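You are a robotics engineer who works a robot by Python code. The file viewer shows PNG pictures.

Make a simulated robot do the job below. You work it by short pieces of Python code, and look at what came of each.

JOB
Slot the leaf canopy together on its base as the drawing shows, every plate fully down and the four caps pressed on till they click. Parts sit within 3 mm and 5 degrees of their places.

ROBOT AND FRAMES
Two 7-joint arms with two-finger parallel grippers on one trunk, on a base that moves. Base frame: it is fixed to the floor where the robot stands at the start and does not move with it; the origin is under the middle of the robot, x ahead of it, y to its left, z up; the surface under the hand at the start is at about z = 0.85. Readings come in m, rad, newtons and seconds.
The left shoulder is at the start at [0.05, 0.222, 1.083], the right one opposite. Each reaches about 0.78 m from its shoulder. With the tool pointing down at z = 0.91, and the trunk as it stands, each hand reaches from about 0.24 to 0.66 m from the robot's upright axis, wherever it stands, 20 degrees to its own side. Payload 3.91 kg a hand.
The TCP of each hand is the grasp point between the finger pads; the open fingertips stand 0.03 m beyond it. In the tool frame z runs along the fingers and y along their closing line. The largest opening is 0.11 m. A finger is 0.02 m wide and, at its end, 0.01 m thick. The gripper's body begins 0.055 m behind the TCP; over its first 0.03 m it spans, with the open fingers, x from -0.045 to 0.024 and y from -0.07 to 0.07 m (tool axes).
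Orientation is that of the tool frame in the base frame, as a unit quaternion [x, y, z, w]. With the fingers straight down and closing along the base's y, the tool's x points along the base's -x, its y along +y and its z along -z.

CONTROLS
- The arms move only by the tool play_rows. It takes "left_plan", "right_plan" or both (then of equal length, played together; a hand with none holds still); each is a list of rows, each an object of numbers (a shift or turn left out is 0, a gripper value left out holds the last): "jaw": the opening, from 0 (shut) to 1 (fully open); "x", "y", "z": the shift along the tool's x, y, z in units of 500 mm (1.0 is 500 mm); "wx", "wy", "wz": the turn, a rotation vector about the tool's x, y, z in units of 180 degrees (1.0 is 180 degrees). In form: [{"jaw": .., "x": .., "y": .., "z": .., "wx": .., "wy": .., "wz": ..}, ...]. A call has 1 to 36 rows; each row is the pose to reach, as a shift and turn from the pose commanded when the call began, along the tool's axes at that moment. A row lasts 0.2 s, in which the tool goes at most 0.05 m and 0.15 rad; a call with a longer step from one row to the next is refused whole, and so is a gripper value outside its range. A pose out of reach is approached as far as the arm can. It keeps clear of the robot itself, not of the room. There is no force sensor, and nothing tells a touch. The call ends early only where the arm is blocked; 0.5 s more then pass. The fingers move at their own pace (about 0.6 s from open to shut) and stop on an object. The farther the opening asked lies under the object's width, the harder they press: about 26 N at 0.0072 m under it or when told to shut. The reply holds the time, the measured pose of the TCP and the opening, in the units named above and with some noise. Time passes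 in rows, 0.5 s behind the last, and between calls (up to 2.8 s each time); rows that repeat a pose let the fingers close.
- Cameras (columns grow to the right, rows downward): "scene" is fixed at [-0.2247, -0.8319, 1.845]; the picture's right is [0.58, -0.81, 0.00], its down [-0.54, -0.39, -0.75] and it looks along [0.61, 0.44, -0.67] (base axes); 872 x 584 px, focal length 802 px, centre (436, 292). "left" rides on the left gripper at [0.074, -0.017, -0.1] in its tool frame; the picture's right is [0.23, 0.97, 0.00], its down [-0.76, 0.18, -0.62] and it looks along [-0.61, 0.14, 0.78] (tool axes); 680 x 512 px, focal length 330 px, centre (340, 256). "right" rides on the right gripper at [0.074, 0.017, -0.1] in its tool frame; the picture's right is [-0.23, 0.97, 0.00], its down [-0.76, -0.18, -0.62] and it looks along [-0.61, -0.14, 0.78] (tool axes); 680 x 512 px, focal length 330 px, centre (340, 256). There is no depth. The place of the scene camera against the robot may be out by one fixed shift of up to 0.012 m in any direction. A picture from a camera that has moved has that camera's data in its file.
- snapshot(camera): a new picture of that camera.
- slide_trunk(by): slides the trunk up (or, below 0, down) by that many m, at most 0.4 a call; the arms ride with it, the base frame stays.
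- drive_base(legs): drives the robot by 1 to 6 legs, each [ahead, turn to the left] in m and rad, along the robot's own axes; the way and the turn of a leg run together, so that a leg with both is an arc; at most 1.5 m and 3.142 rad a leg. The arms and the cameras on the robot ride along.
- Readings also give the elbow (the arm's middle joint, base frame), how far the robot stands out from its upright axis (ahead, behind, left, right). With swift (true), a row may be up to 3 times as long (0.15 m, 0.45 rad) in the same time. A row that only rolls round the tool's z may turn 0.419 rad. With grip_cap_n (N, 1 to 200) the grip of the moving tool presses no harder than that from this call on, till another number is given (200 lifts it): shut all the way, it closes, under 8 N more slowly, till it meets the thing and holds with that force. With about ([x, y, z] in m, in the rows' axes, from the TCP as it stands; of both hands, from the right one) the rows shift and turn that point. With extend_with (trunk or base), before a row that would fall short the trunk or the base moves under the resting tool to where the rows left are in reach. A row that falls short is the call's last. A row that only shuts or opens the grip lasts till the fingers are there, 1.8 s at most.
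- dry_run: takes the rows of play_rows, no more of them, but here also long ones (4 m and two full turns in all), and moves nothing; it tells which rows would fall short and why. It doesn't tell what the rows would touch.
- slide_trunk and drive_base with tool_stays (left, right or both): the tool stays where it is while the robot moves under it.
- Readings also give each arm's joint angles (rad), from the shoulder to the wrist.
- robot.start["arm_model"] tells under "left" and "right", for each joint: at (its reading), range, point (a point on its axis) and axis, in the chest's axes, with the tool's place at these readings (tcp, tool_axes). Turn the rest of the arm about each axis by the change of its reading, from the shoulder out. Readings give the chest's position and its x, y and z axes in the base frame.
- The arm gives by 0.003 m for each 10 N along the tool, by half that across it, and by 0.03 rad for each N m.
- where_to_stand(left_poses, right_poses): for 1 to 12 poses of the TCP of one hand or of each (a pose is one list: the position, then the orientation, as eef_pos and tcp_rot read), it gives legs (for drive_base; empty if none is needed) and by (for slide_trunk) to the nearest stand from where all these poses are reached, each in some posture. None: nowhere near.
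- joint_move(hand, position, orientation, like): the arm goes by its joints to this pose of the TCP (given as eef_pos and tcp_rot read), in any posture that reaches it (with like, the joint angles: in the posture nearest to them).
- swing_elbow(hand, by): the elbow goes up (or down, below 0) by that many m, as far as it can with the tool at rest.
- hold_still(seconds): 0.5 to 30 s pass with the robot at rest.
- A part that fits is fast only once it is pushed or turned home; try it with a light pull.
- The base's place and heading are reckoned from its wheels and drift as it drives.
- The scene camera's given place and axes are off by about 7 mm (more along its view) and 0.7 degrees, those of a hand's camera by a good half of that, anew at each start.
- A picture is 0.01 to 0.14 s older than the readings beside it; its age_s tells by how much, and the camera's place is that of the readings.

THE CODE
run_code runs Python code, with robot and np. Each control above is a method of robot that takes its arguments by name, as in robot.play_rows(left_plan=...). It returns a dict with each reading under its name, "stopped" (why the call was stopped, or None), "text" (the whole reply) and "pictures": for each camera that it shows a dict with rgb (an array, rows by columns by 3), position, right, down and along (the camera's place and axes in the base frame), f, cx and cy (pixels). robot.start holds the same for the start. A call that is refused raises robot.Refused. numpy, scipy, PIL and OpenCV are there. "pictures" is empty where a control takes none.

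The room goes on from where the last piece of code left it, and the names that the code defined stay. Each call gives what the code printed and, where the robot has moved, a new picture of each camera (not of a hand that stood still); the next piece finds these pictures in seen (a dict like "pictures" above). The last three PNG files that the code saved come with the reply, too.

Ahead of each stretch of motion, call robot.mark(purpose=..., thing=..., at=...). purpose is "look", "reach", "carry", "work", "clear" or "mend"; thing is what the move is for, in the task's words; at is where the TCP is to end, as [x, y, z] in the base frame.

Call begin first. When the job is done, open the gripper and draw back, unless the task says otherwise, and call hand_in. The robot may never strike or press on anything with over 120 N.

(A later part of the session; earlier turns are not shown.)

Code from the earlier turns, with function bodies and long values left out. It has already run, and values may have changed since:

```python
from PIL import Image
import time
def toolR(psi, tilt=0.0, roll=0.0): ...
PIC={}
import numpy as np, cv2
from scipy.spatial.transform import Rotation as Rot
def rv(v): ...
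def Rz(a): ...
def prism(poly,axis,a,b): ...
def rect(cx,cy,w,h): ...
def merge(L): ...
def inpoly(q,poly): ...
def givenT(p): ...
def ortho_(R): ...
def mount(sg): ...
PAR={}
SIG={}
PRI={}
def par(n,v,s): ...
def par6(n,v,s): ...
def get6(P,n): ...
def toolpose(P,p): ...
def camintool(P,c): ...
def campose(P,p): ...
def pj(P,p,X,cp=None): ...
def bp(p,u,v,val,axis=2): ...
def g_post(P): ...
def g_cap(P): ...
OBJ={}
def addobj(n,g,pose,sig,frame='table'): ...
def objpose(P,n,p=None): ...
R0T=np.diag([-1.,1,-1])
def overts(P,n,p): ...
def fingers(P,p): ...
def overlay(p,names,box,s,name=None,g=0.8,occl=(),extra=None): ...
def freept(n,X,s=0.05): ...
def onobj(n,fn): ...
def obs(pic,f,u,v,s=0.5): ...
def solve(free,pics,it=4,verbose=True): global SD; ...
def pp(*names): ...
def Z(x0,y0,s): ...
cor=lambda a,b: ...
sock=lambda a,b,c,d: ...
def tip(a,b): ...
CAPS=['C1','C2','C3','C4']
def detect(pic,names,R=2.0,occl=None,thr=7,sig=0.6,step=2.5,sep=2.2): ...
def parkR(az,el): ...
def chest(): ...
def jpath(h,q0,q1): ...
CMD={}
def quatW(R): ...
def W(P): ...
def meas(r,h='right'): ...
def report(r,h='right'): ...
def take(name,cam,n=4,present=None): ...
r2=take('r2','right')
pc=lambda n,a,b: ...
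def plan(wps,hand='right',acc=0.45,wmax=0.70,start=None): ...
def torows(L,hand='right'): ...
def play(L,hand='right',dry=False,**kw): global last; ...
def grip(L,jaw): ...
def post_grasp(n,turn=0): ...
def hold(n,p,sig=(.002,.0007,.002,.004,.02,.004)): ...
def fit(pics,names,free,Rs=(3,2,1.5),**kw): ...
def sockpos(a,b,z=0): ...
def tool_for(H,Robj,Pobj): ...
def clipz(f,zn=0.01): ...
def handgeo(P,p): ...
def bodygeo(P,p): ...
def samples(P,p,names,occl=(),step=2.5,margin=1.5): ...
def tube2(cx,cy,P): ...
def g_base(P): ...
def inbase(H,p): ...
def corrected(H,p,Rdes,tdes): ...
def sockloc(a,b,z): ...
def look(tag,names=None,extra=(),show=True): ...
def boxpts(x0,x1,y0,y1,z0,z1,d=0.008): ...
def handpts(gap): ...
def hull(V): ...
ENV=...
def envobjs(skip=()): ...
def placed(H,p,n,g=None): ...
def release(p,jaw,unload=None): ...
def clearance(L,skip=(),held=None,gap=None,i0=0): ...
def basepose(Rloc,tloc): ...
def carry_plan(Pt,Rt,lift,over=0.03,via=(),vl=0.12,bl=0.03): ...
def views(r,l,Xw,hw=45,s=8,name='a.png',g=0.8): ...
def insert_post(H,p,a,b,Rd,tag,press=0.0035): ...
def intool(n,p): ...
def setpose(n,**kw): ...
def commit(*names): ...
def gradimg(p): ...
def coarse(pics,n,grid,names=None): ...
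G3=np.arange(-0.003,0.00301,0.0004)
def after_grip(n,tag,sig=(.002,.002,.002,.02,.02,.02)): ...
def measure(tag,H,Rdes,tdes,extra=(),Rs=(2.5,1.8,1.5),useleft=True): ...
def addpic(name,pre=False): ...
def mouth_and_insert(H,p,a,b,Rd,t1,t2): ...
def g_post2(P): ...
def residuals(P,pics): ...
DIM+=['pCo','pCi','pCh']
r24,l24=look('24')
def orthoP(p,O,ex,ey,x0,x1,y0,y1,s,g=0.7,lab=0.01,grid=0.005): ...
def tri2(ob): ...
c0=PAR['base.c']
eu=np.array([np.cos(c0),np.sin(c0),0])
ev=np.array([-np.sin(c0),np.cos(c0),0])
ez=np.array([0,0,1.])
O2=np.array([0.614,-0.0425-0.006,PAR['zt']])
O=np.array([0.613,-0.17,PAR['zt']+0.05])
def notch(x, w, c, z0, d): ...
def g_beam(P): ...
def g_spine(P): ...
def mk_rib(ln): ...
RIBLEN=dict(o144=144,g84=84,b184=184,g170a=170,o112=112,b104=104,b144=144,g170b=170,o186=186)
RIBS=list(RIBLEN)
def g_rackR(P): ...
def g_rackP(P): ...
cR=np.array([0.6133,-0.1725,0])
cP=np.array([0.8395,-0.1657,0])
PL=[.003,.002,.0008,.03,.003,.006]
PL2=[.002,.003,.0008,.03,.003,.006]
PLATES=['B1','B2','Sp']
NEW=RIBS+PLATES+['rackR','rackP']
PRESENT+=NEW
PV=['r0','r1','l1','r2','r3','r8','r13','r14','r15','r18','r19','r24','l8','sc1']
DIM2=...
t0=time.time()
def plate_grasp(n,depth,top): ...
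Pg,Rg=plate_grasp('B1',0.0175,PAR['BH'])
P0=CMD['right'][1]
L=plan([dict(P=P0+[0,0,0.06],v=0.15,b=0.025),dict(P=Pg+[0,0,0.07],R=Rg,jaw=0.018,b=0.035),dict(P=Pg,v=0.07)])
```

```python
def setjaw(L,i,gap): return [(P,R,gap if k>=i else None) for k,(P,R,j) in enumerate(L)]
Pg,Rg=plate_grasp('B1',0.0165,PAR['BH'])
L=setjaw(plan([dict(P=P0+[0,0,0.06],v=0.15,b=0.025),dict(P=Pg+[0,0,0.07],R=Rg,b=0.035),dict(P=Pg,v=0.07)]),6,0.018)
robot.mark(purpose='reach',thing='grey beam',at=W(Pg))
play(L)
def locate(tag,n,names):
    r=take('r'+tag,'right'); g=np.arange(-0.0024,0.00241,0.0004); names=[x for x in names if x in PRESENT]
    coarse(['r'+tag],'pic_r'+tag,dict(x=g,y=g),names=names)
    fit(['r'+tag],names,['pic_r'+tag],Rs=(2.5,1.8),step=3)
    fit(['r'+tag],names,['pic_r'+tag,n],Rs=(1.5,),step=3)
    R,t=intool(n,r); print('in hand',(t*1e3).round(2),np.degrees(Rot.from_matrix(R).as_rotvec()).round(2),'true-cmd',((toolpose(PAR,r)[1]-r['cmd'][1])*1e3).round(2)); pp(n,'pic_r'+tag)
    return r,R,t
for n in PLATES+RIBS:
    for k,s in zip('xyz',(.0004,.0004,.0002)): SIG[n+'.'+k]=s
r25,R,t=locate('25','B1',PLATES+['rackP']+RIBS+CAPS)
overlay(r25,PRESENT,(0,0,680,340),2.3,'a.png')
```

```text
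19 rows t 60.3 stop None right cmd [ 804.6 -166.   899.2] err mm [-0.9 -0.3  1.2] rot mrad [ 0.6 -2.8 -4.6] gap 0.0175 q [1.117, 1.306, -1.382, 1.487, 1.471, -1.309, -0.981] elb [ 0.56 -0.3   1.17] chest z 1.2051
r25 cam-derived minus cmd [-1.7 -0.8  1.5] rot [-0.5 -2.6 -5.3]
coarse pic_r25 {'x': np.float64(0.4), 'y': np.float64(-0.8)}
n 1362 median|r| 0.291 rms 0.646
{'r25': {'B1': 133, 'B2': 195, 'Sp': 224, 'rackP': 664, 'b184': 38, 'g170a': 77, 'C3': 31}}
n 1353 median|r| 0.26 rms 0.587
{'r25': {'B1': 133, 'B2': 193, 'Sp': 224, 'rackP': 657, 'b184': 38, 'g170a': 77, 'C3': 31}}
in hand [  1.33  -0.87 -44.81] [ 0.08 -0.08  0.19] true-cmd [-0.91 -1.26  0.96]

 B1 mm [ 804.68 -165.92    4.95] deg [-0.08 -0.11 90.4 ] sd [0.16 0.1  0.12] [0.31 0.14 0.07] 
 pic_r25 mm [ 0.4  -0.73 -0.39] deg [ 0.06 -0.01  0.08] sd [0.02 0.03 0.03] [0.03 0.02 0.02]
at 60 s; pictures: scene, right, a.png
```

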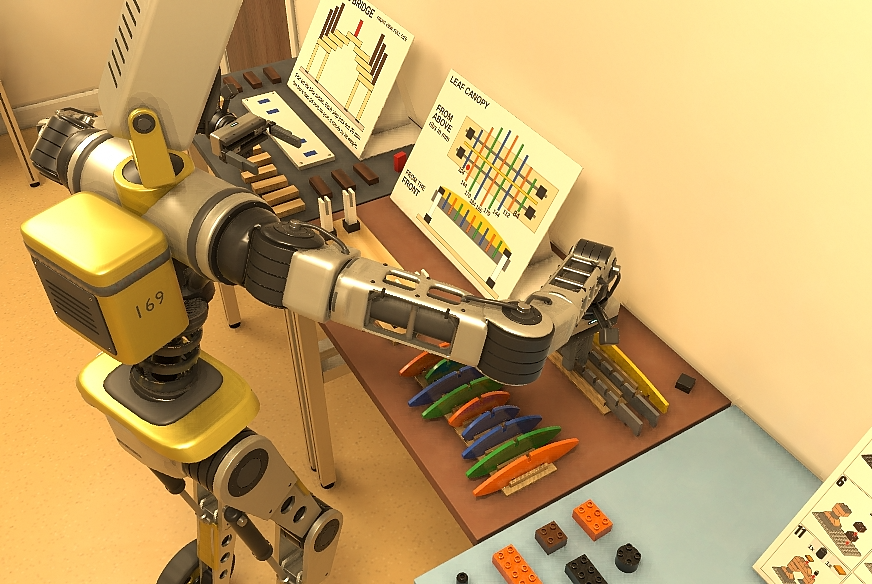

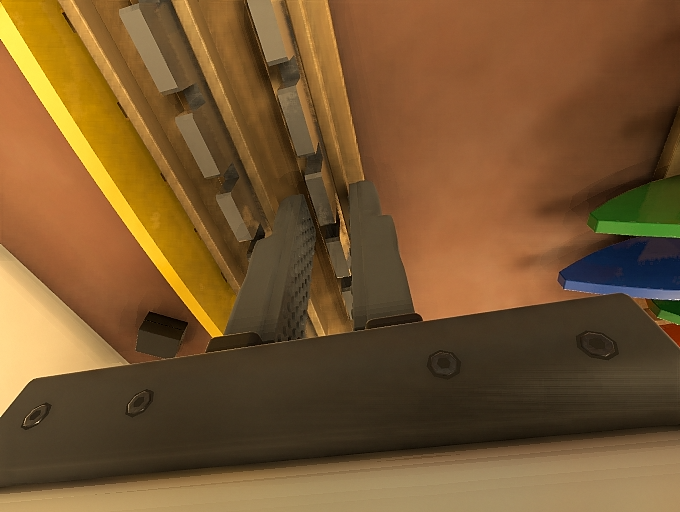

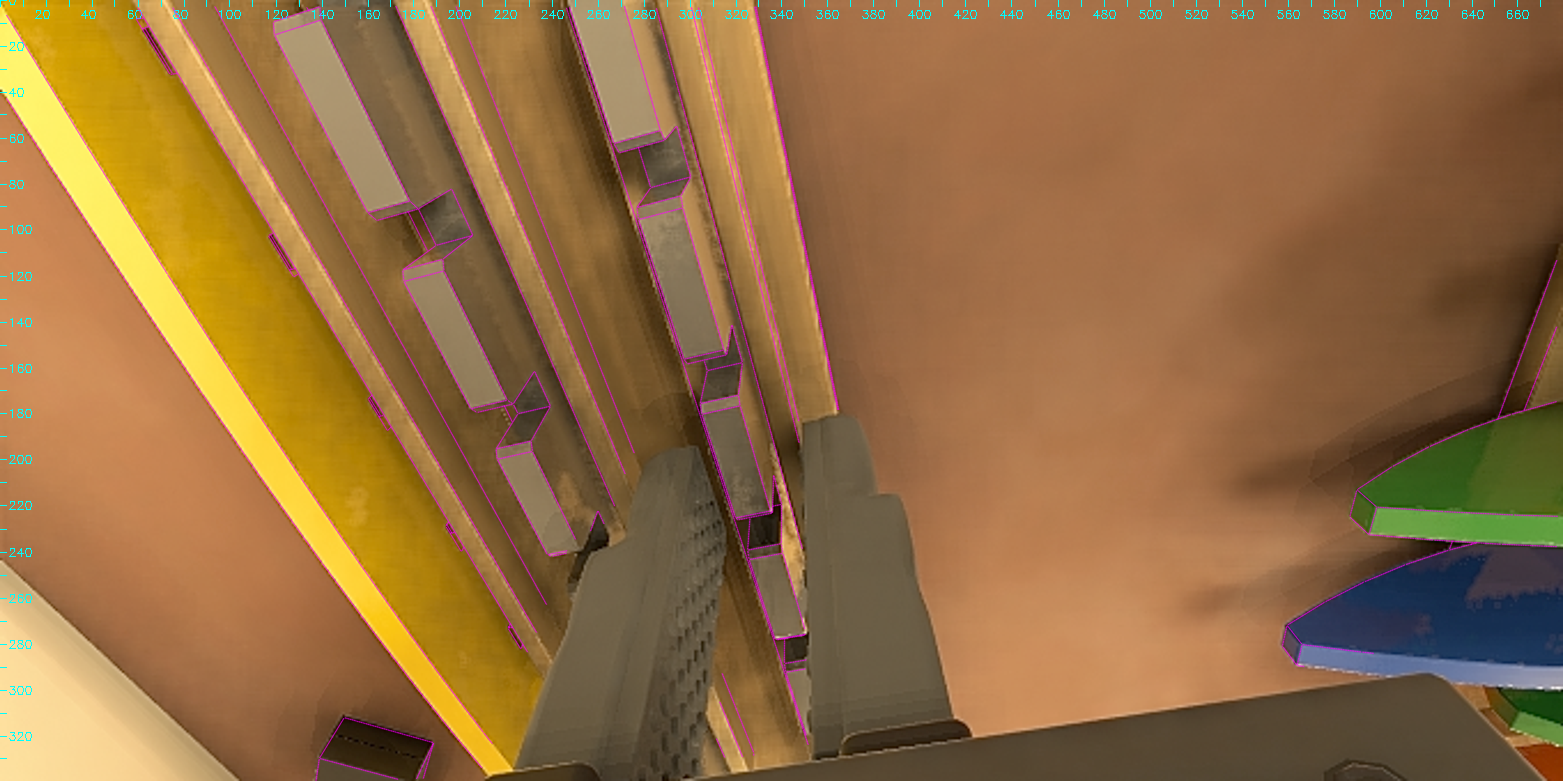

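```python
def close_on(n,R,t,thing,fx=0.0):
    commit(n); R0_,P0=CMD['right']; top=t+R@[0,0,0.02]
    d=np.array([t[0]*fx,top[1],0]); Pn=P0+R0_@R0T@d
    robot.mark(purpose='reach',thing=thing,at=W(Pn))
    play(([(Pn,R0_,None)] if np.linalg.norm(d)>0.0004 else [])+[(Pn if np.linalg.norm(d)>0.0004 else P0,R0_,0.0)])
def after_grip(n,tag,names,sig=(.0007,.0006,.0004,.02,.006,.006)):
    r=take('r'+tag,'right'); PRESENT.remove(n); r['present']=list(PRESENT)
    H=hold(n,r,sig=sig); PRESENT.append(H); r['present']=list(PRESENT); names=[x for x in names if x in PRESENT]
    g=np.arange(-0.002,0.00201,0.0004); coarse(['r'+tag],'pic_r'+tag,dict(x=g,y=g),names=names)
    fit(['r'+tag],names,['pic_r'+tag],Rs=(2.5,1.8),step=3)
    hold(n,r,sig=sig); pp(H); coarse(['r'+tag],H,dict(y=G3*0.5))
    fit(['r'+tag],[H],[H],Rs=(2,1.5)); commit(H); pp(H); return H,r
close_on('B1',R,t,'grey beam')
H,r26=after_grip('B1','26',PLATES+['rackP']+RIBS+CAPS)
ZTOP=0.0124+PAR['pH']; ZB=ZTOP-PAR['pD']-PAR['BnD']; print(ZTOP,ZB)
def posttop(n):
    d=get6(PAR,n); return d[:3]+Rz(d[5])@rv([d[3],d[4],0])@[0,0,PAR['pH']]
print({n:(posttop(n)*1e3).round(2) for n in('LB','LF','RB','RF')})
Rd=Rz(np.pi/2)
Pt,Rt=tool_for(H,*basepose(Rd,[PAR['sU'],0,ZTOP+0.004]))
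print(Pt,np.degrees(Rot.from_matrix(Rt@toolR(90).T).as_rotvec()))
P0=CMD['right'][1]
L=plan([dict(P=P0+[0,0,0.018],v=0.05),dict(P=P0+[0,0,0.09],v=0.14,b=0.035),dict(P=[0.70,-0.10,Pt[2]+0.03],b=0.04),dict(P=Pt+[0,0,0.025],R=Rt,b=0.02),dict(P=Pt,v=0.05)])
clearance(L,held=H,i0=3); play(L,dry=True)
overlay(r26,PRESENT,(200,0,440,340),4,'a.png')
```

```text
2 rows t 61.0 stop None right cmd [ 805.5 -166.   899.2] err mm [-1.3 -1.   0.2] rot mrad [-1.1 -1.7 -4.6] gap 0.0056 q [1.119, 1.302, -1.381, 1.482, 1.473, -1.312, -0.984] elb [ 0.56 -0.31  1.17] chest z 1.205
r26 cam-derived minus cmd [-1.1  0.3  2.2] rot [ 1.3 -2.2 -3.3]
coarse pic_r26 {'x': np.float64(0.8), 'y': np.float64(-0.4)}
n 1249 median|r| 0.271 rms 0.622
{'r26': {'B2': 212, 'Sp': 231, 'rackP': 655, 'b184': 42, 'g170a': 74, 'C3': 35}}

 hB1 mm [  1.12   0.12 -45.68] deg [ 0.04 -0.07  0.17] sd [0. 0. 0.] [0. 0. 0.] 
coarse hB1 {'y': np.float64(-0.7)}
n 1420 median|r| 0.248 rms 0.6
{'r26': {'B2': 212, 'Sp': 231, 'rackP': 655, 'b184': 42, 'g170a': 74, 'C3': 35, 'hB1': 171}}

 hB1 mm [  1.35  -0.41 -45.55] deg [ 0.14 -0.07  0.15] sd [0.18 0.15 0.2 ] [0.27 0.28 0.09] 
0.10166866904129862 0.06471004727143925
{'LB': array([ 26.02, 144.56, 101.65]), 'LF': array([-26.47, 144.18, 101.55]), 'RB': array([  25.75, -144.2 ,  101.83]), 'RF': array([ -26.19, -144.19,  101.42])}
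[0.6511 0.2223 1.0016] [-0.0709 -0.1366  0.259 ]
clear: part-RB 4@19, part-LB 4@19, part-rackP 13@3, part-easel 14@4, fing-B2 15@3
19 rows; dry: every row is in reach
at 61 s; pictures: scene, right, a.png
```

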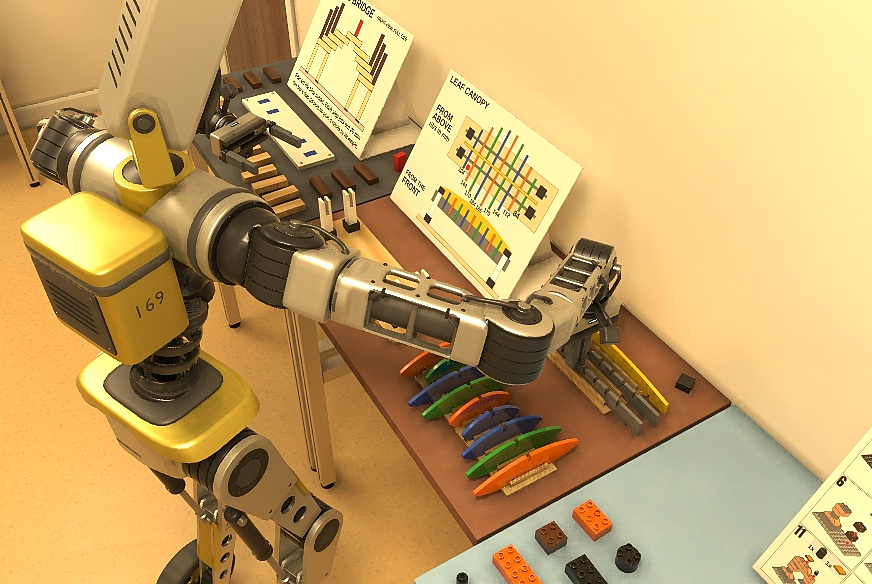

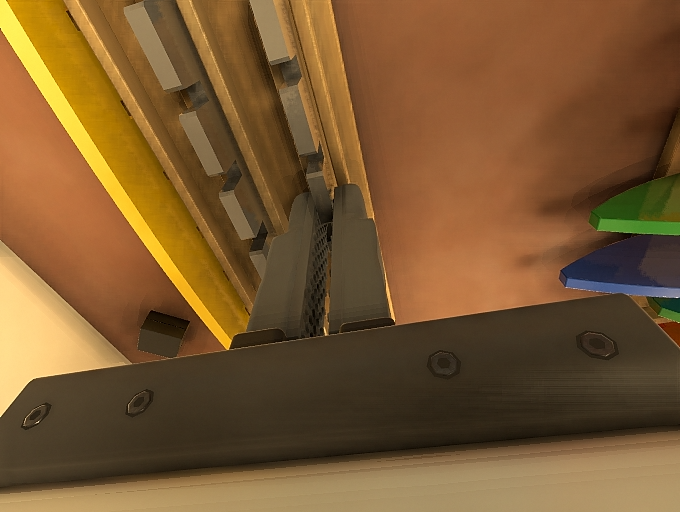

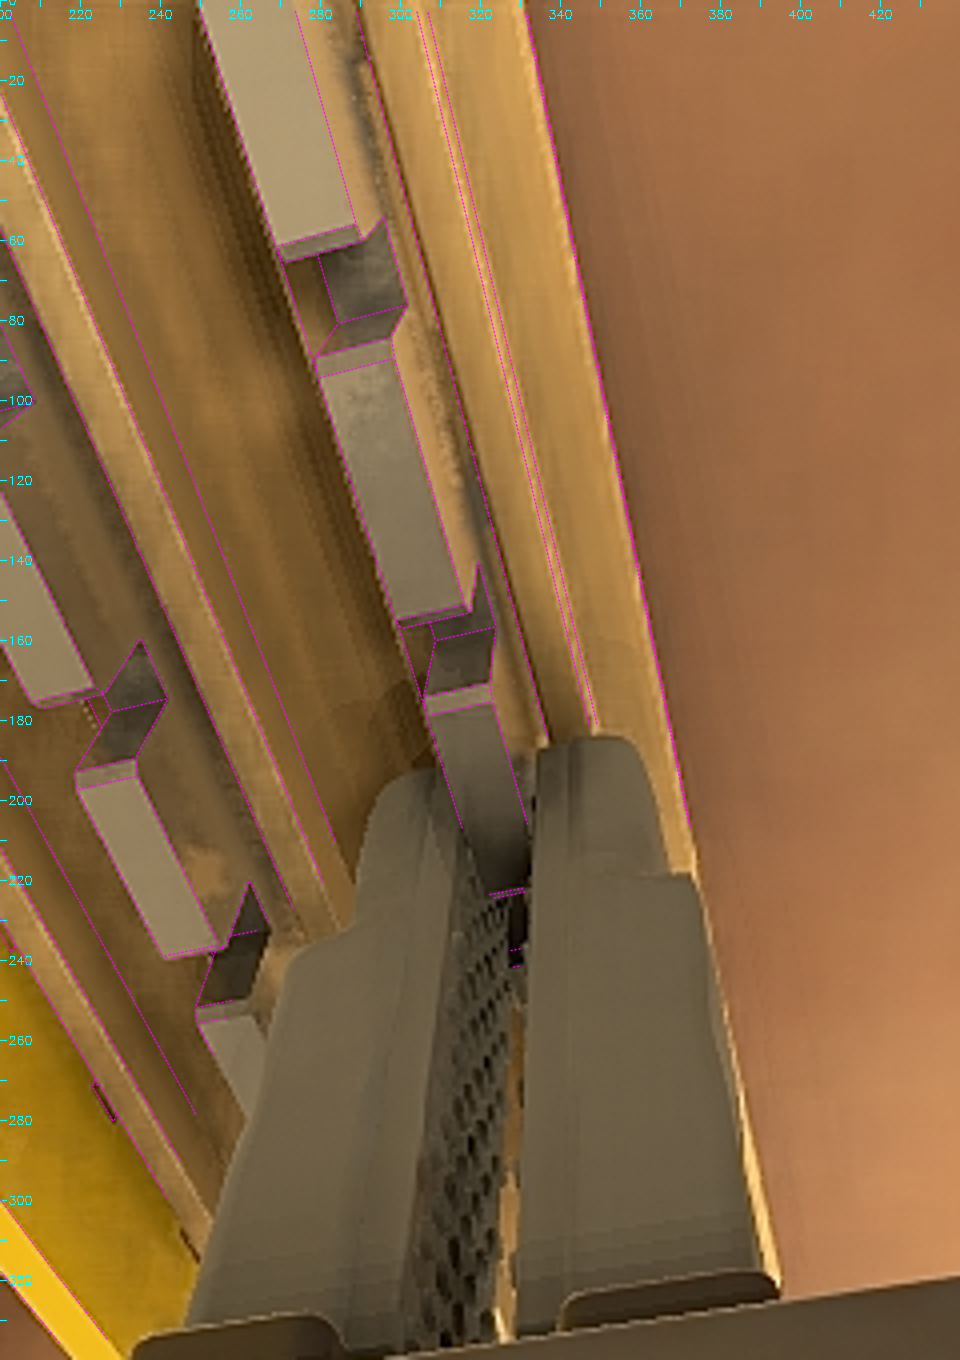

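```python
robot.mark(purpose='carry',thing='grey beam',at=W(Pt))
play(L)
def onbase(): return [n for n in PRESENT if n=='base' or OBJ[n]['frame']=='base']
def measure(tag,H,Rdes,tdes,fitH=True,extra=(),pts=None):
    r,l=look(tag); pics=['r'+tag,'l'+tag]; stat=onbase()
    g=np.arange(-0.0024,0.00241,0.0004)
    coarse(['r'+tag],'pic_r'+tag,dict(x=g,y=g),names=stat)
    fit(pics,stat,['pic_r'+tag,'pic_l'+tag],Rs=(2.5,1.8),step=3) 
    if fitH: fit(pics,stat+[H],['pic_r'+tag,'pic_l'+tag,H]+list(extra),Rs=(2.2,1.5),step=2.5)
    else: fit(pics,stat,['pic_r'+tag,'pic_l'+tag],Rs=(1.5,),step=2.5)
    R,t=inbase(H,r); print('OFFSET mm',((t-tdes)*1e3).round(2),'deg',np.degrees(Rot.from_matrix(R@Rdes.T).as_rotvec()).round(2),'true-cmd',((toolpose(PAR,r)[1]-r['cmd'][1])*1e3).round(2)); pp(H,'pic_r'+tag,*extra)
    if pts is not None:
        for x in pts: print('  at',np.array(x)*1e3,((R@x+t-(Rdes@x+tdes))*1e3).round(2))
    return r,l
BE=[[0.144,0,0.005],[-0.144,0,0.005]]
r27,l27=measure('27',H,Rd,np.array([0.0259,0.0001,ZTOP]),pts=BE)
overlay(r27,PRESENT,(100,0,580,340),3,'a.png')
overlay(l27,PRESENT,(240,40,440,200),7,'b.png')
```

```text
19 rows t 65.3 stop None right cmd [ 651.1  222.3 1001.6] err mm [0.  0.5 3. ] rot mrad [ 1.8 -0.4 -1.5] gap 0.0056 q [1.419, 0.414, -1.415, 1.703, 1.442, -1.681, 0.106] elb [ 0.66 -0.06  1.16] chest z 1.2031
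r27 cam-derived minus cmd [-0.4  1.   2.1] rot [ 2.1 -1.2 -0.6]
l27 cam-derived minus cmd [ 0.2 -1.   0.4] rot [-0.5  2.  -0.2]
coarse pic_r27 {'x': np.float64(0.4), 'y': np.float64(-0.4)}
n 553 median|r| 0.234 rms 0.374
{'r27': {'base': 136, 'LF': 21}, 'l27': {'base': 204, 'LB': 89, 'LF': 64, 'RB': 30, 'RF': 9}}
n 1026 median|r| 0.166 rms 0.275
{'r27': {'base': 165, 'LF': 25, 'hB1': 264}, 'l27': {'base': 243, 'LB': 102, 'LF': 79, 'RB': 37, 'RF': 12, 'hB1': 99}}
OFFSET mm [0.52 0.27 6.44] deg [ 0.03 -0.25 -0.1 ] true-cmd [0.22 0.26 2.56]

 hB1 mm [  1.41  -0.46 -45.68] deg [-0.08 -0.03  0.14] sd [0.08 0.05 0.17] [0.09 0.1  0.04] 
 pic_r27 mm [ 0.41 -0.47  0.02] deg [-0.05  0.03 -0.05] sd [0.14 0.3  0.18] [0.05 0.05 0.03] 
  at [144.   0.   5.] [0.75 0.26 6.51]
  at [-144.    0.    5.] [0.25 0.26 6.37]
at 65 s; pictures: scene, right, a.png, b.png
```

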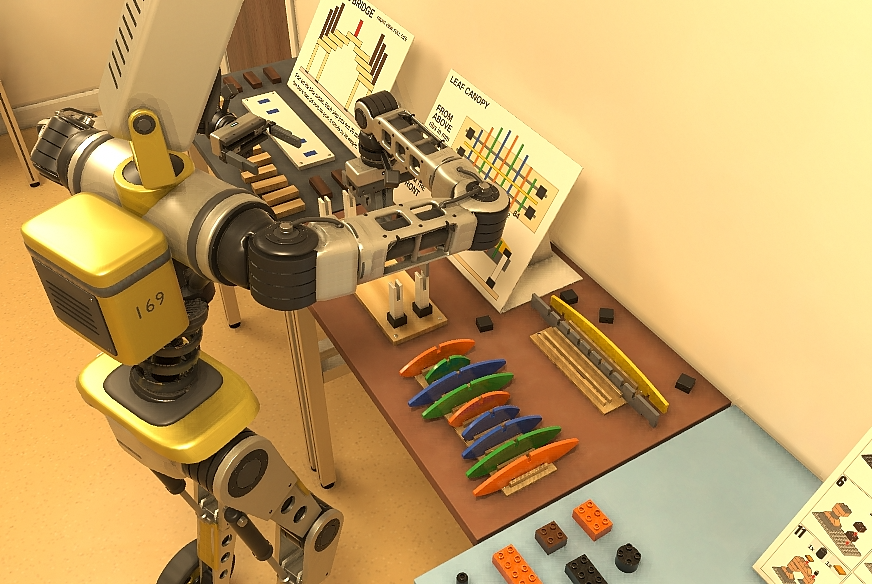

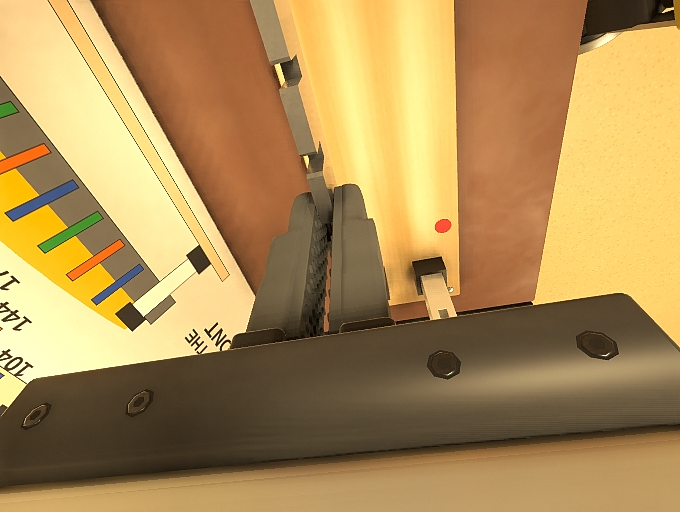

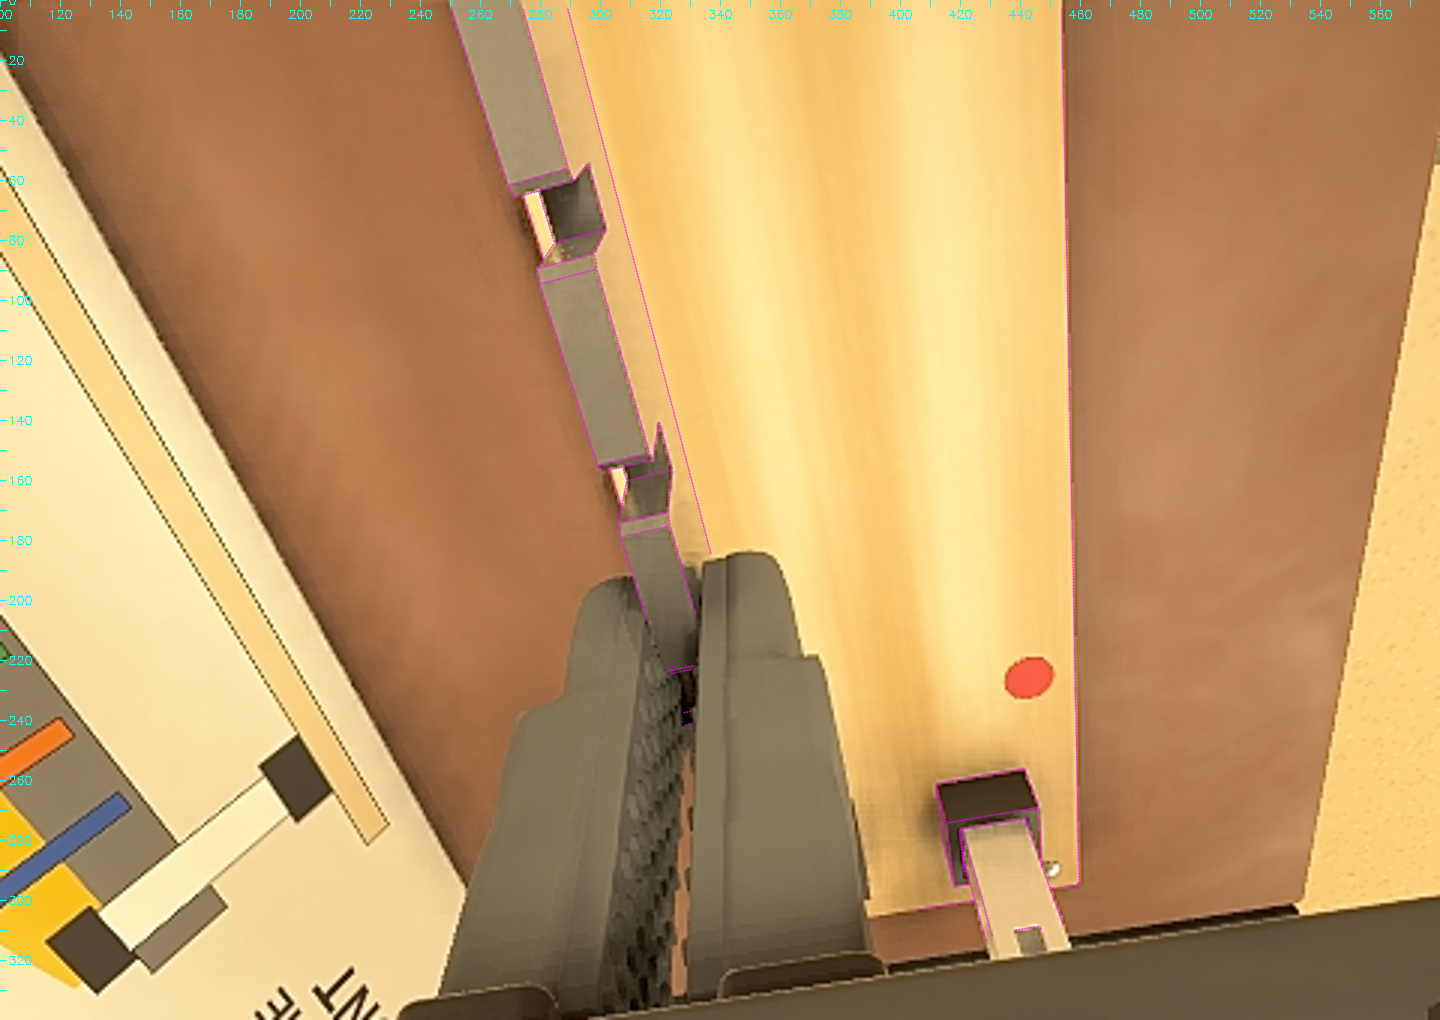

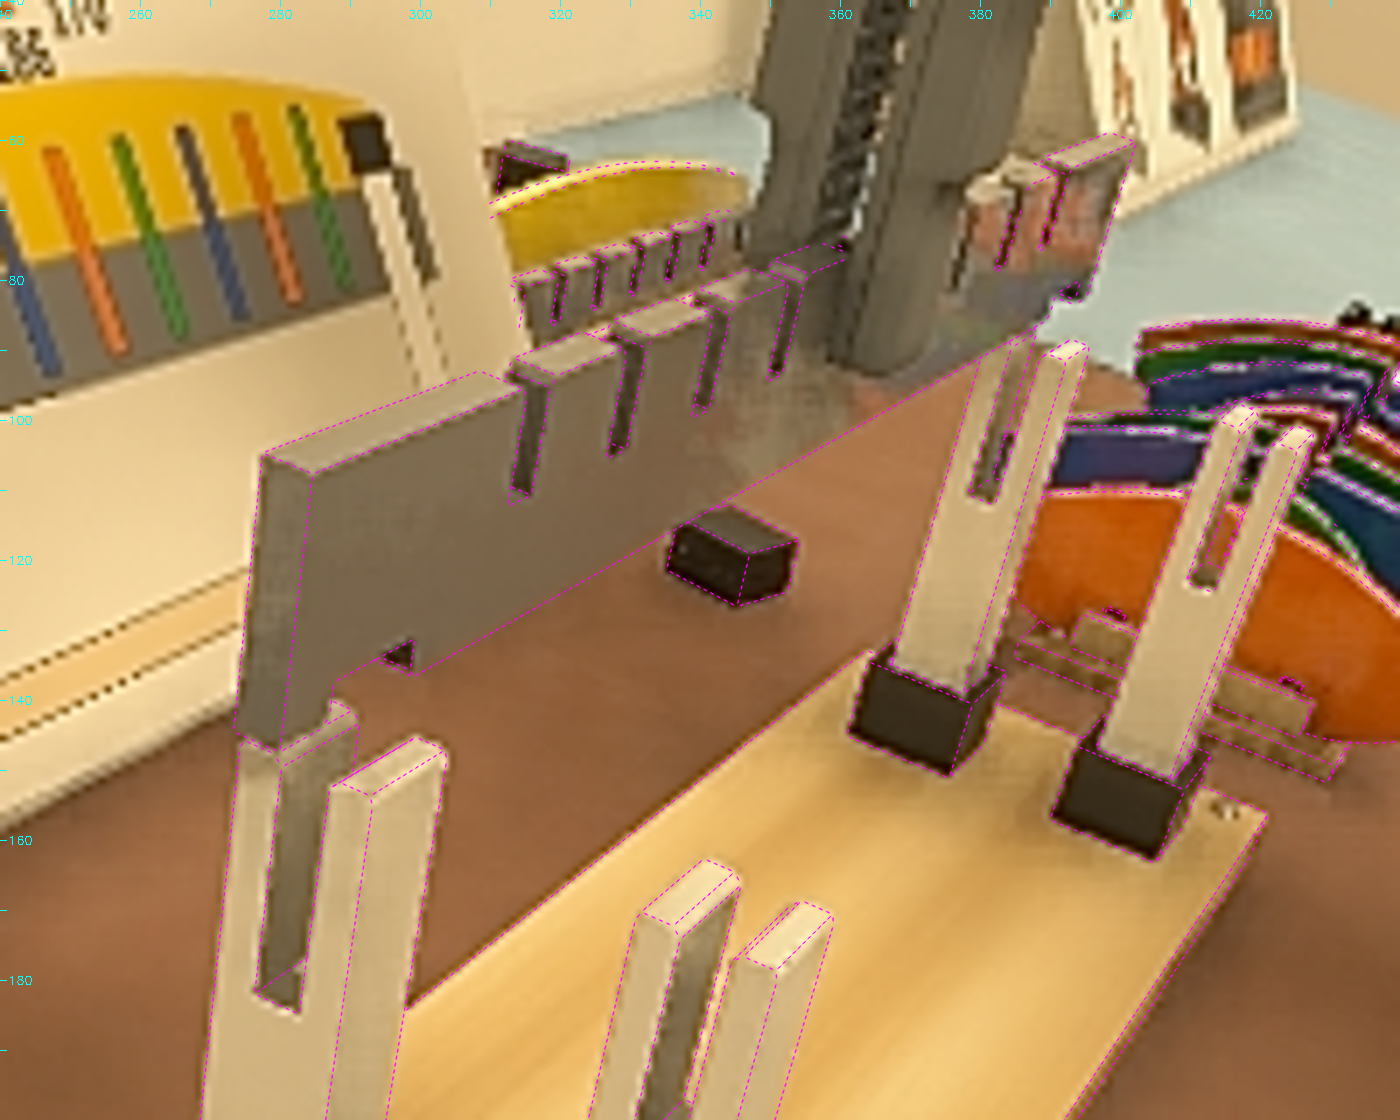

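```python
commit(H)
tb=np.array([0.0259,0.0001,0])
Pa,Ra=corrected(H,r27,Rd,tb+[0,0,ZTOP+0.001]); Pb=Pa-[0,0,0.013]
robot.mark(purpose='carry',thing='grey beam',at=W(Pa-[0,0,ZTOP+0.001-ZB]))
play(plan([dict(P=Pa,R=Ra,v=0.02),dict(P=Pb,v=0.018)]))
r28,l28=measure('28',H,Rd,tb+[0,0,ZB],pts=BE)
overlay(l28,PRESENT,(240,40,440,200),7,'b.png')
```

```text
6 rows t 66.8 stop None right cmd [650.7 222.  983.2] err mm [ 0.2 -1.4 -0.1] rot mrad [ 2.3 -4.8 -3.2] gap 0.0056 q [1.382, 0.417, -1.438, 1.703, 1.405, -1.649, 0.103] elb [ 0.66 -0.07  1.16] chest z 1.2031
r28 cam-derived minus cmd [-0.2 -1.2  0.2] rot [ 0.3 -4.  -3.8]
l28 cam-derived minus cmd [ 0.3 -1.1  0.4] rot [-0.6  2.1 -0.2]
coarse pic_r28 {'x': np.float64(0.0), 'y': np.float64(0.8)}
n 572 median|r| 0.197 rms 0.323
{'r28': {'base': 194, 'LF': 5}, 'l28': {'base': 203, 'LB': 71, 'LF': 65, 'RB': 25, 'RF': 9}}
n 1017 median|r| 0.19 rms 0.308
{'r28': {'base': 233, 'LF': 8, 'hB1': 203}, 'l28': {'base': 246, 'LB': 91, 'LF': 79, 'RB': 33, 'RF': 12, 'hB1': 112}}
OFFSET mm [ 0.03 -0.9  22.58] deg [-0.03 -0.16 -0.11] true-cmd [ 0.13 -0.63  0.28]

 hB1 mm [  1.43  -0.46 -45.77] deg [-0.07 -0.04  0.11] sd [0.08 0.09 0.15] [0.17 0.11 0.05] 
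 pic_r28 mm [0.17 0.66 0.2 ] deg [0.02 0.02 0.04] sd [0.13 0.28 0.11] [0.05 0.06 0.03] 
  at [144.   0.   5.] [ 0.3  -0.89 22.51]
  at [-144.    0.    5.] [-0.26 -0.89 22.66]
at 67 s; pictures: scene, right, b.png
```

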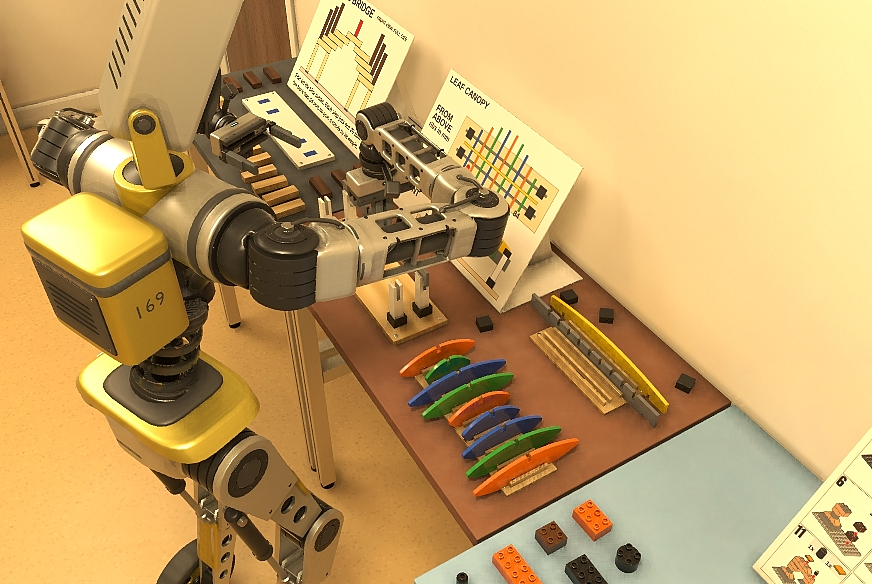

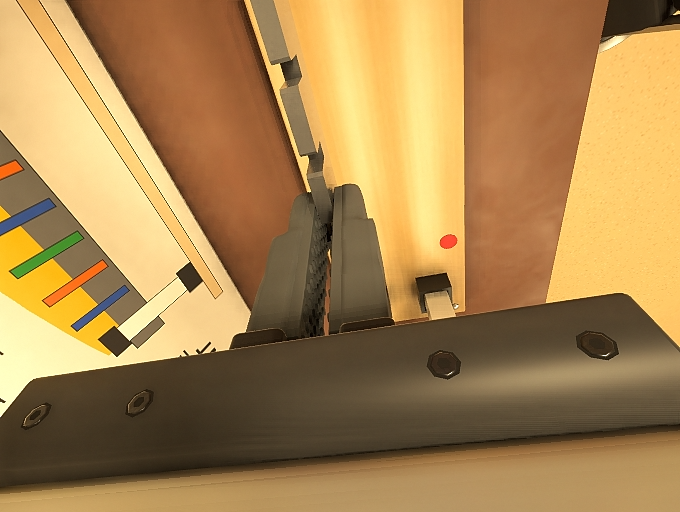

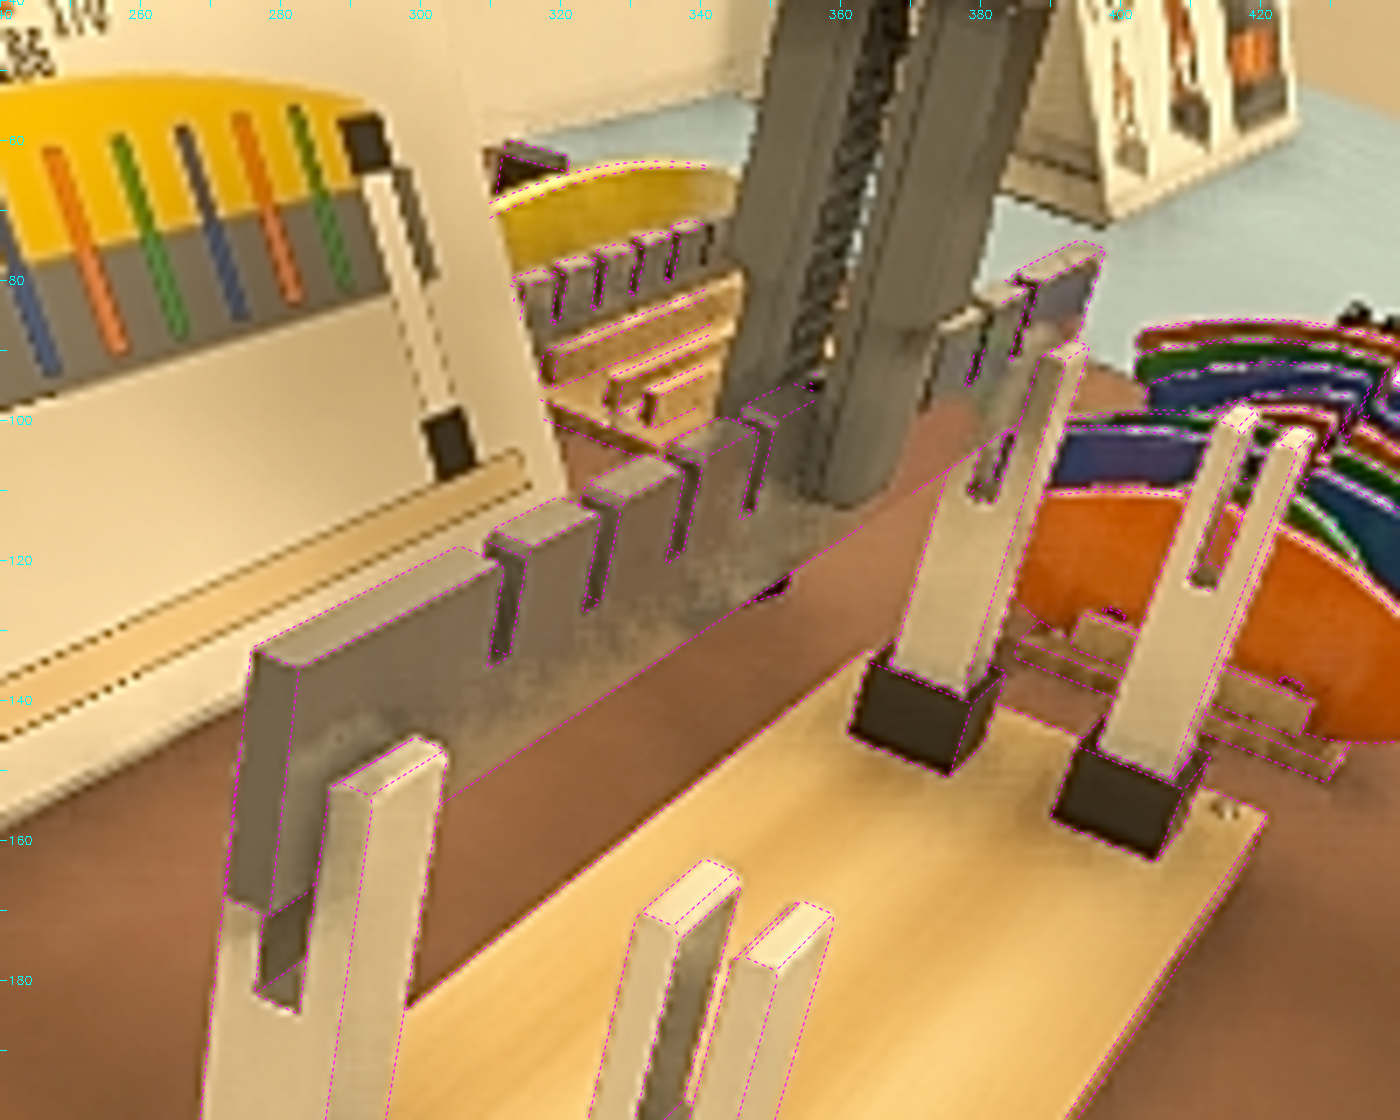

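```python
R0_,P0=CMD['right']; off=inbase(H,r28)[1]-(tb+[0,0,ZB])
Pa=P0+[0,-off[1],-0.008]; Pb=P0+[0,-off[1],-off[2]-0.0035]
robot.mark(purpose='work',thing='grey beam',at=W(Pb+[0,0,0.0035]))
play(plan([dict(P=Pa,v=0.025),dict(P=Pb,v=0.02)]))
r29,l29=measure('29',H,Rd,tb+[0,0,ZB],pts=BE)
overlay(l29,PRESENT,(240,70,440,230),7,'b.png')
```

```text
7 rows t 68.5 stop None right cmd [650.7 222.9 957.1] err mm [1.  0.1 2.8] rot mrad [ 2.3 -4.8 -3.2] gap 0.0056 q [1.363, 0.415, -1.482, 1.688, 1.379, -1.597, 0.098] elb [ 0.66 -0.06  1.15] chest z 1.2017
r29 cam-derived minus cmd [-0.2 -1.2  3.2] rot [ 1.8 -6.5 -3.2]
l29 cam-derived minus cmd [ 0.1 -1.2  0.6] rot [-0.3  1.8 -0.2]
coarse pic_r29 {'x': np.float64(-0.4), 'y': np.float64(0.4)}
n 554 median|r| 0.198 rms 0.354
{'r29': {'base': 183}, 'l29': {'base': 204, 'LB': 65, 'LF': 67, 'RB': 26, 'RF': 9}}
n 957 median|r| 0.185 rms 0.3
{'r29': {'base': 221, 'hB1': 206}, 'l29': {'base': 247, 'LB': 79, 'LF': 82, 'RB': 31, 'RF': 12, 'hB1': 79}}
OFFSET mm [ 0.23  0.12 -0.42] deg [ 0.   -0.28 -0.17] true-cmd [ 0.2  -0.53  3.27]

 hB1 mm [  1.42  -0.48 -45.69] deg [-0.06 -0.04  0.05] sd [0.1  0.09 0.16] [0.17 0.14 0.05] 
 pic_r29 mm [-0.17  0.03  0.29] deg [-0.04  0.03  0.01] sd [0.13 0.29 0.1 ] [0.05 0.06 0.03] 
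  at [144.   0.   5.] [ 0.62  0.12 -0.42]
  at [-144.    0.    5.] [-0.21  0.12 -0.42]
at 69 s; pictures: scene, right, b.png
```

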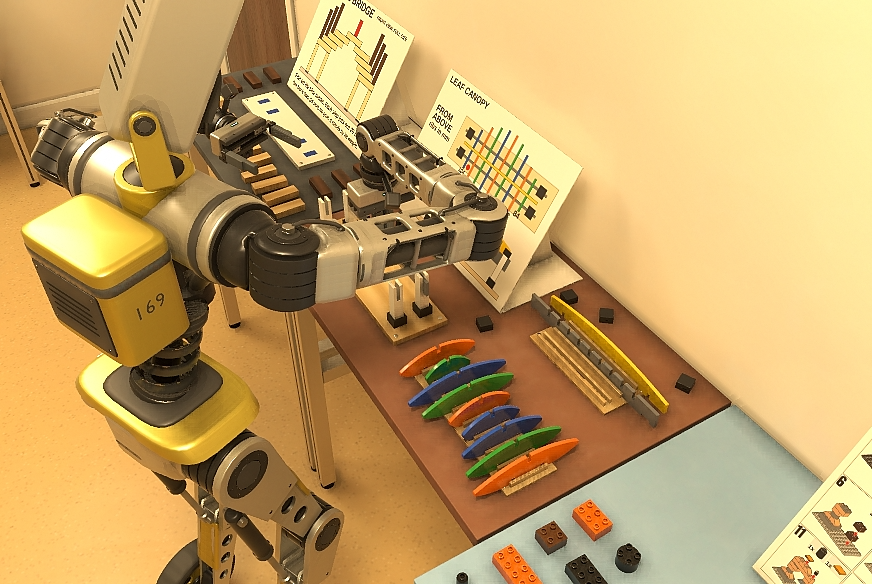

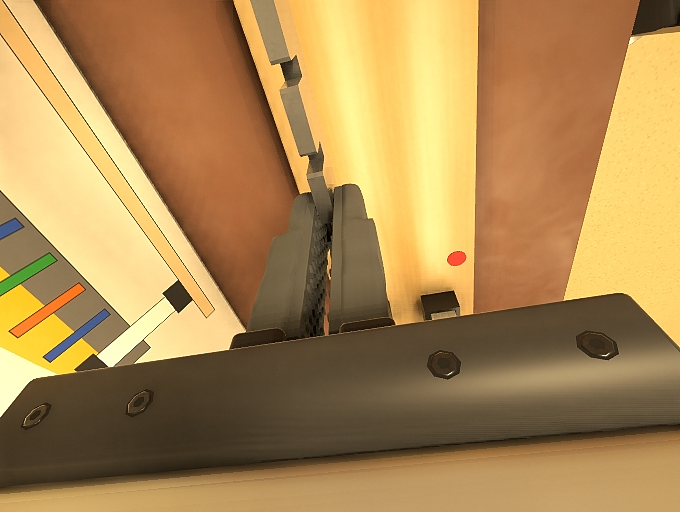

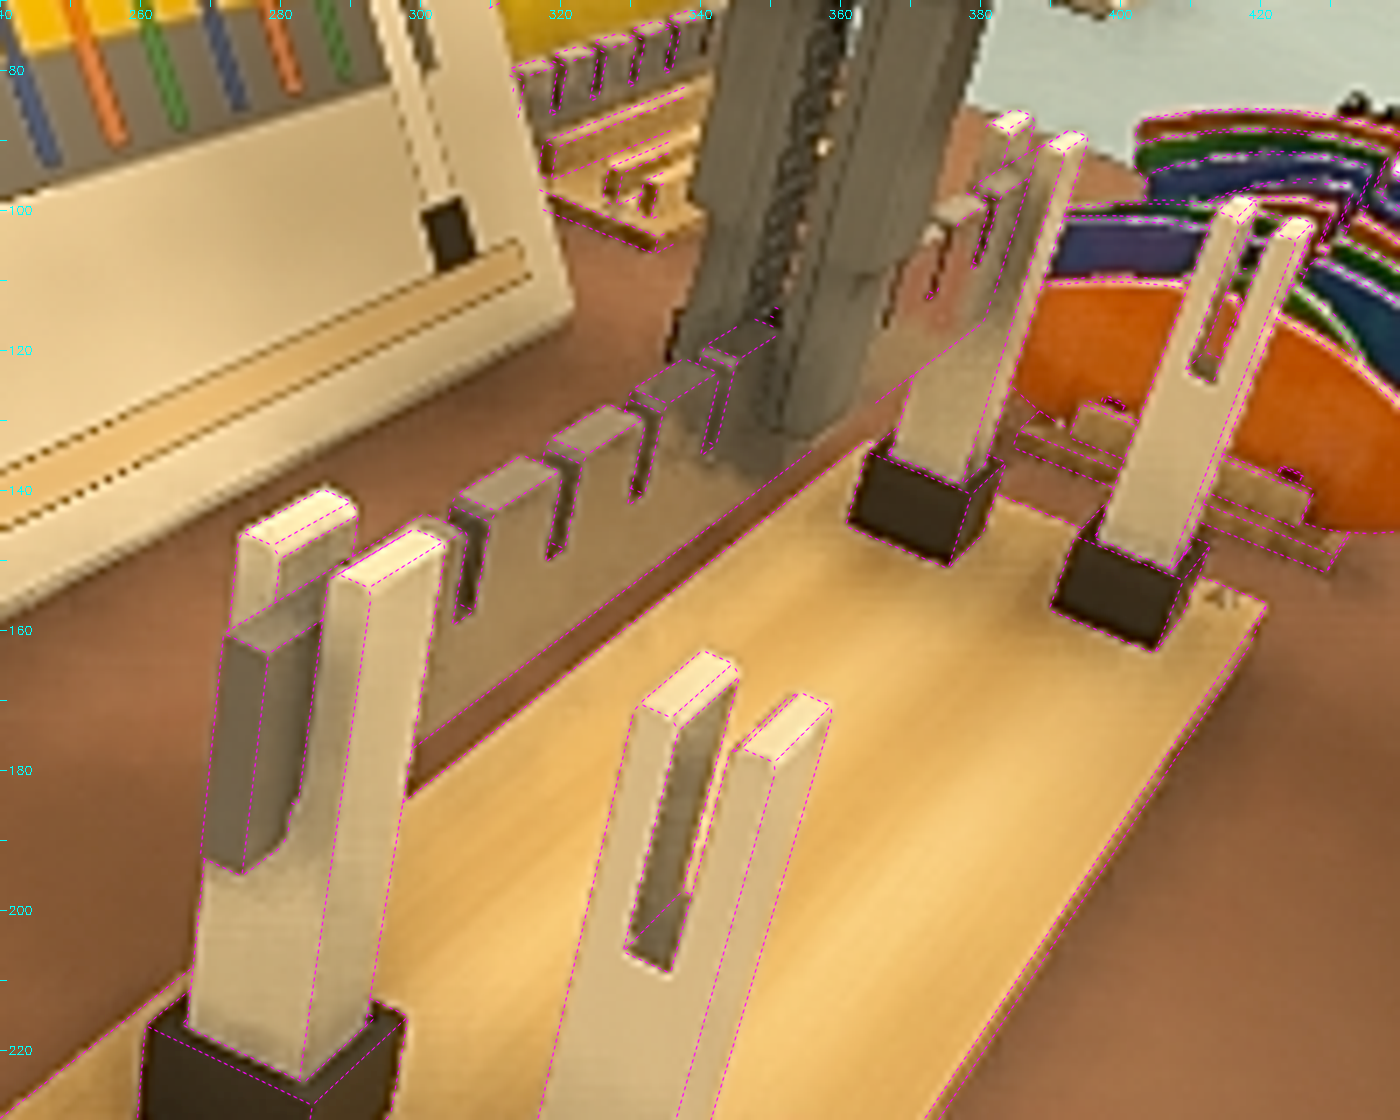

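```python
def let_go(H,p,n,thing,jaw,tag):
    placed(H,p,n); L0,st=release(p,jaw)
    robot.mark(purpose='clear',thing=thing,at=W(st[1])); play(L0)
    r,l=look(tag); fit(['r'+tag,'l'+tag],onbase(),['pic_r'+tag,'pic_l'+tag],Rs=(2.5,),step=3); fit(['r'+tag,'l'+tag],onbase(),['pic_r'+tag,'pic_l'+tag,n],Rs=(2.2,1.5),step=3); pp(n); commit(n); return r,l
def safe_go(L,purpose,thing,minc=0.0025,**kw):
    res=clearance(L,**kw); r=play(L,dry=True)
    if 'every row' not in r['text'] or (res and min(v[0] for v in res.values())<minc): raise RuntimeError('not played')
    robot.mark(purpose=purpose,thing=thing,at=W(L[-1][0])); return play(L)
r30,l30=let_go(H,r29,'BB','grey beam',0.018,'30')
Pg,Rg=plate_grasp('B2',0.0165,PAR['BH']); Pg=Pg+[0.0006,0.0006,-0.0005]; P0=CMD['right'][1]
L=plan([dict(P=P0+[0,0,0.05],v=0.12,b=0.022),dict(P=[0.72,-0.02,1.005],b=0.06),dict(P=Pg+[0,0,0.06],R=Rg,b=0.03),dict(P=Pg,v=0.07)])
safe_go(L,'reach','grey beam',i0=1)
r31,R,t=locate('31','B2',PLATES+['rackP']+RIBS+CAPS)
overlay(r31,PRESENT,(0,0,680,340),2.3,'a.png')
```

```text
2 rows t 69.2 stop None right cmd [650.7 222.9 959.9] err mm [0.9 0.6 0.5] rot mrad [-6.6 -3.8 -2.1] gap 0.0175 q [1.367, 0.41, -1.48, 1.681, 1.386, -1.606, 0.094] elb [ 0.66 -0.07  1.15] chest z 1.2016
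r30 cam-derived minus cmd [0.3 0.4 0.9] rot [-4.5 -1.7 -0.4]
l30 cam-derived minus cmd [ 0.2 -1.2  0.4] rot [-0.8  1.9 -0.3]
n 896 median|r| 0.189 rms 1.008
{'r30': {'base': 208, 'BB': 237}, 'l30': {'base': 209, 'LB': 67, 'LF': 67, 'RB': 31, 'RF': 9, 'BB': 68}}
n 900 median|r| 0.173 rms 0.315
{'r30': {'base': 209, 'BB': 249}, 'l30': {'base': 204, 'LB': 66, 'LF': 68, 'RB': 25, 'RF': 9, 'BB': 70}}

 BB mm [26.13  0.46 64.3 ] deg [-0.19 -0.08 89.89] sd [0.1  0.28 0.17] [0.15 0.13 0.05] 
clear: fing-Sp 3@18, fing-rackP 4@18, fing-BB 5@1, fing-B2 5@18, fing-table 18@18, fing-RB 25@7
18 rows; dry: every row is in reach
18 rows t 73.3 stop None right cmd [ 839.3 -165.1  898.6] err mm [-0.   1.  -0.3] rot mrad [ 1.1  1.7 -0.9] gap 0.0175 q [1.197, 1.196, -1.435, 1.29, 1.497, -1.333, -1.072] elb [ 0.59 -0.28  1.16] chest z 1.2009
r31 cam-derived minus cmd [-0.3  2.  -1.5] rot [-0.7  2.6 -1.8]
coarse pic_r31 {'x': np.float64(0.0), 'y': np.float64(-0.8)}
n 1209 median|r| 0.569 rms 0.934
{'r31': {'B2': 146, 'Sp': 179, 'rackP': 836, 'b184': 24, 'C3': 24}}
n 1192 median|r| 0.424 rms 0.821
{'r31': {'B2': 149, 'Sp': 179, 'rackP': 816, 'b184': 24, 'C3': 24}}
in hand [ -1.34   0.23 -41.9 ] [-0.12 -0.02  0.08] true-cmd [-0.08  0.95 -1.55]

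 B2 mm [ 838.79 -165.49    4.79] deg [ 0.12 -0.05 90.41] sd [0.13 0.14 0.12] [0.25 0.14 0.06] 
 pic_r31 mm [ 0.1  -0.53 -0.61] deg [0.06 0.1  0.05] sd [0.03 0.11 0.04] [0.04 0.03 0.01]
at 73 s; pictures: scene, right, a.png
```

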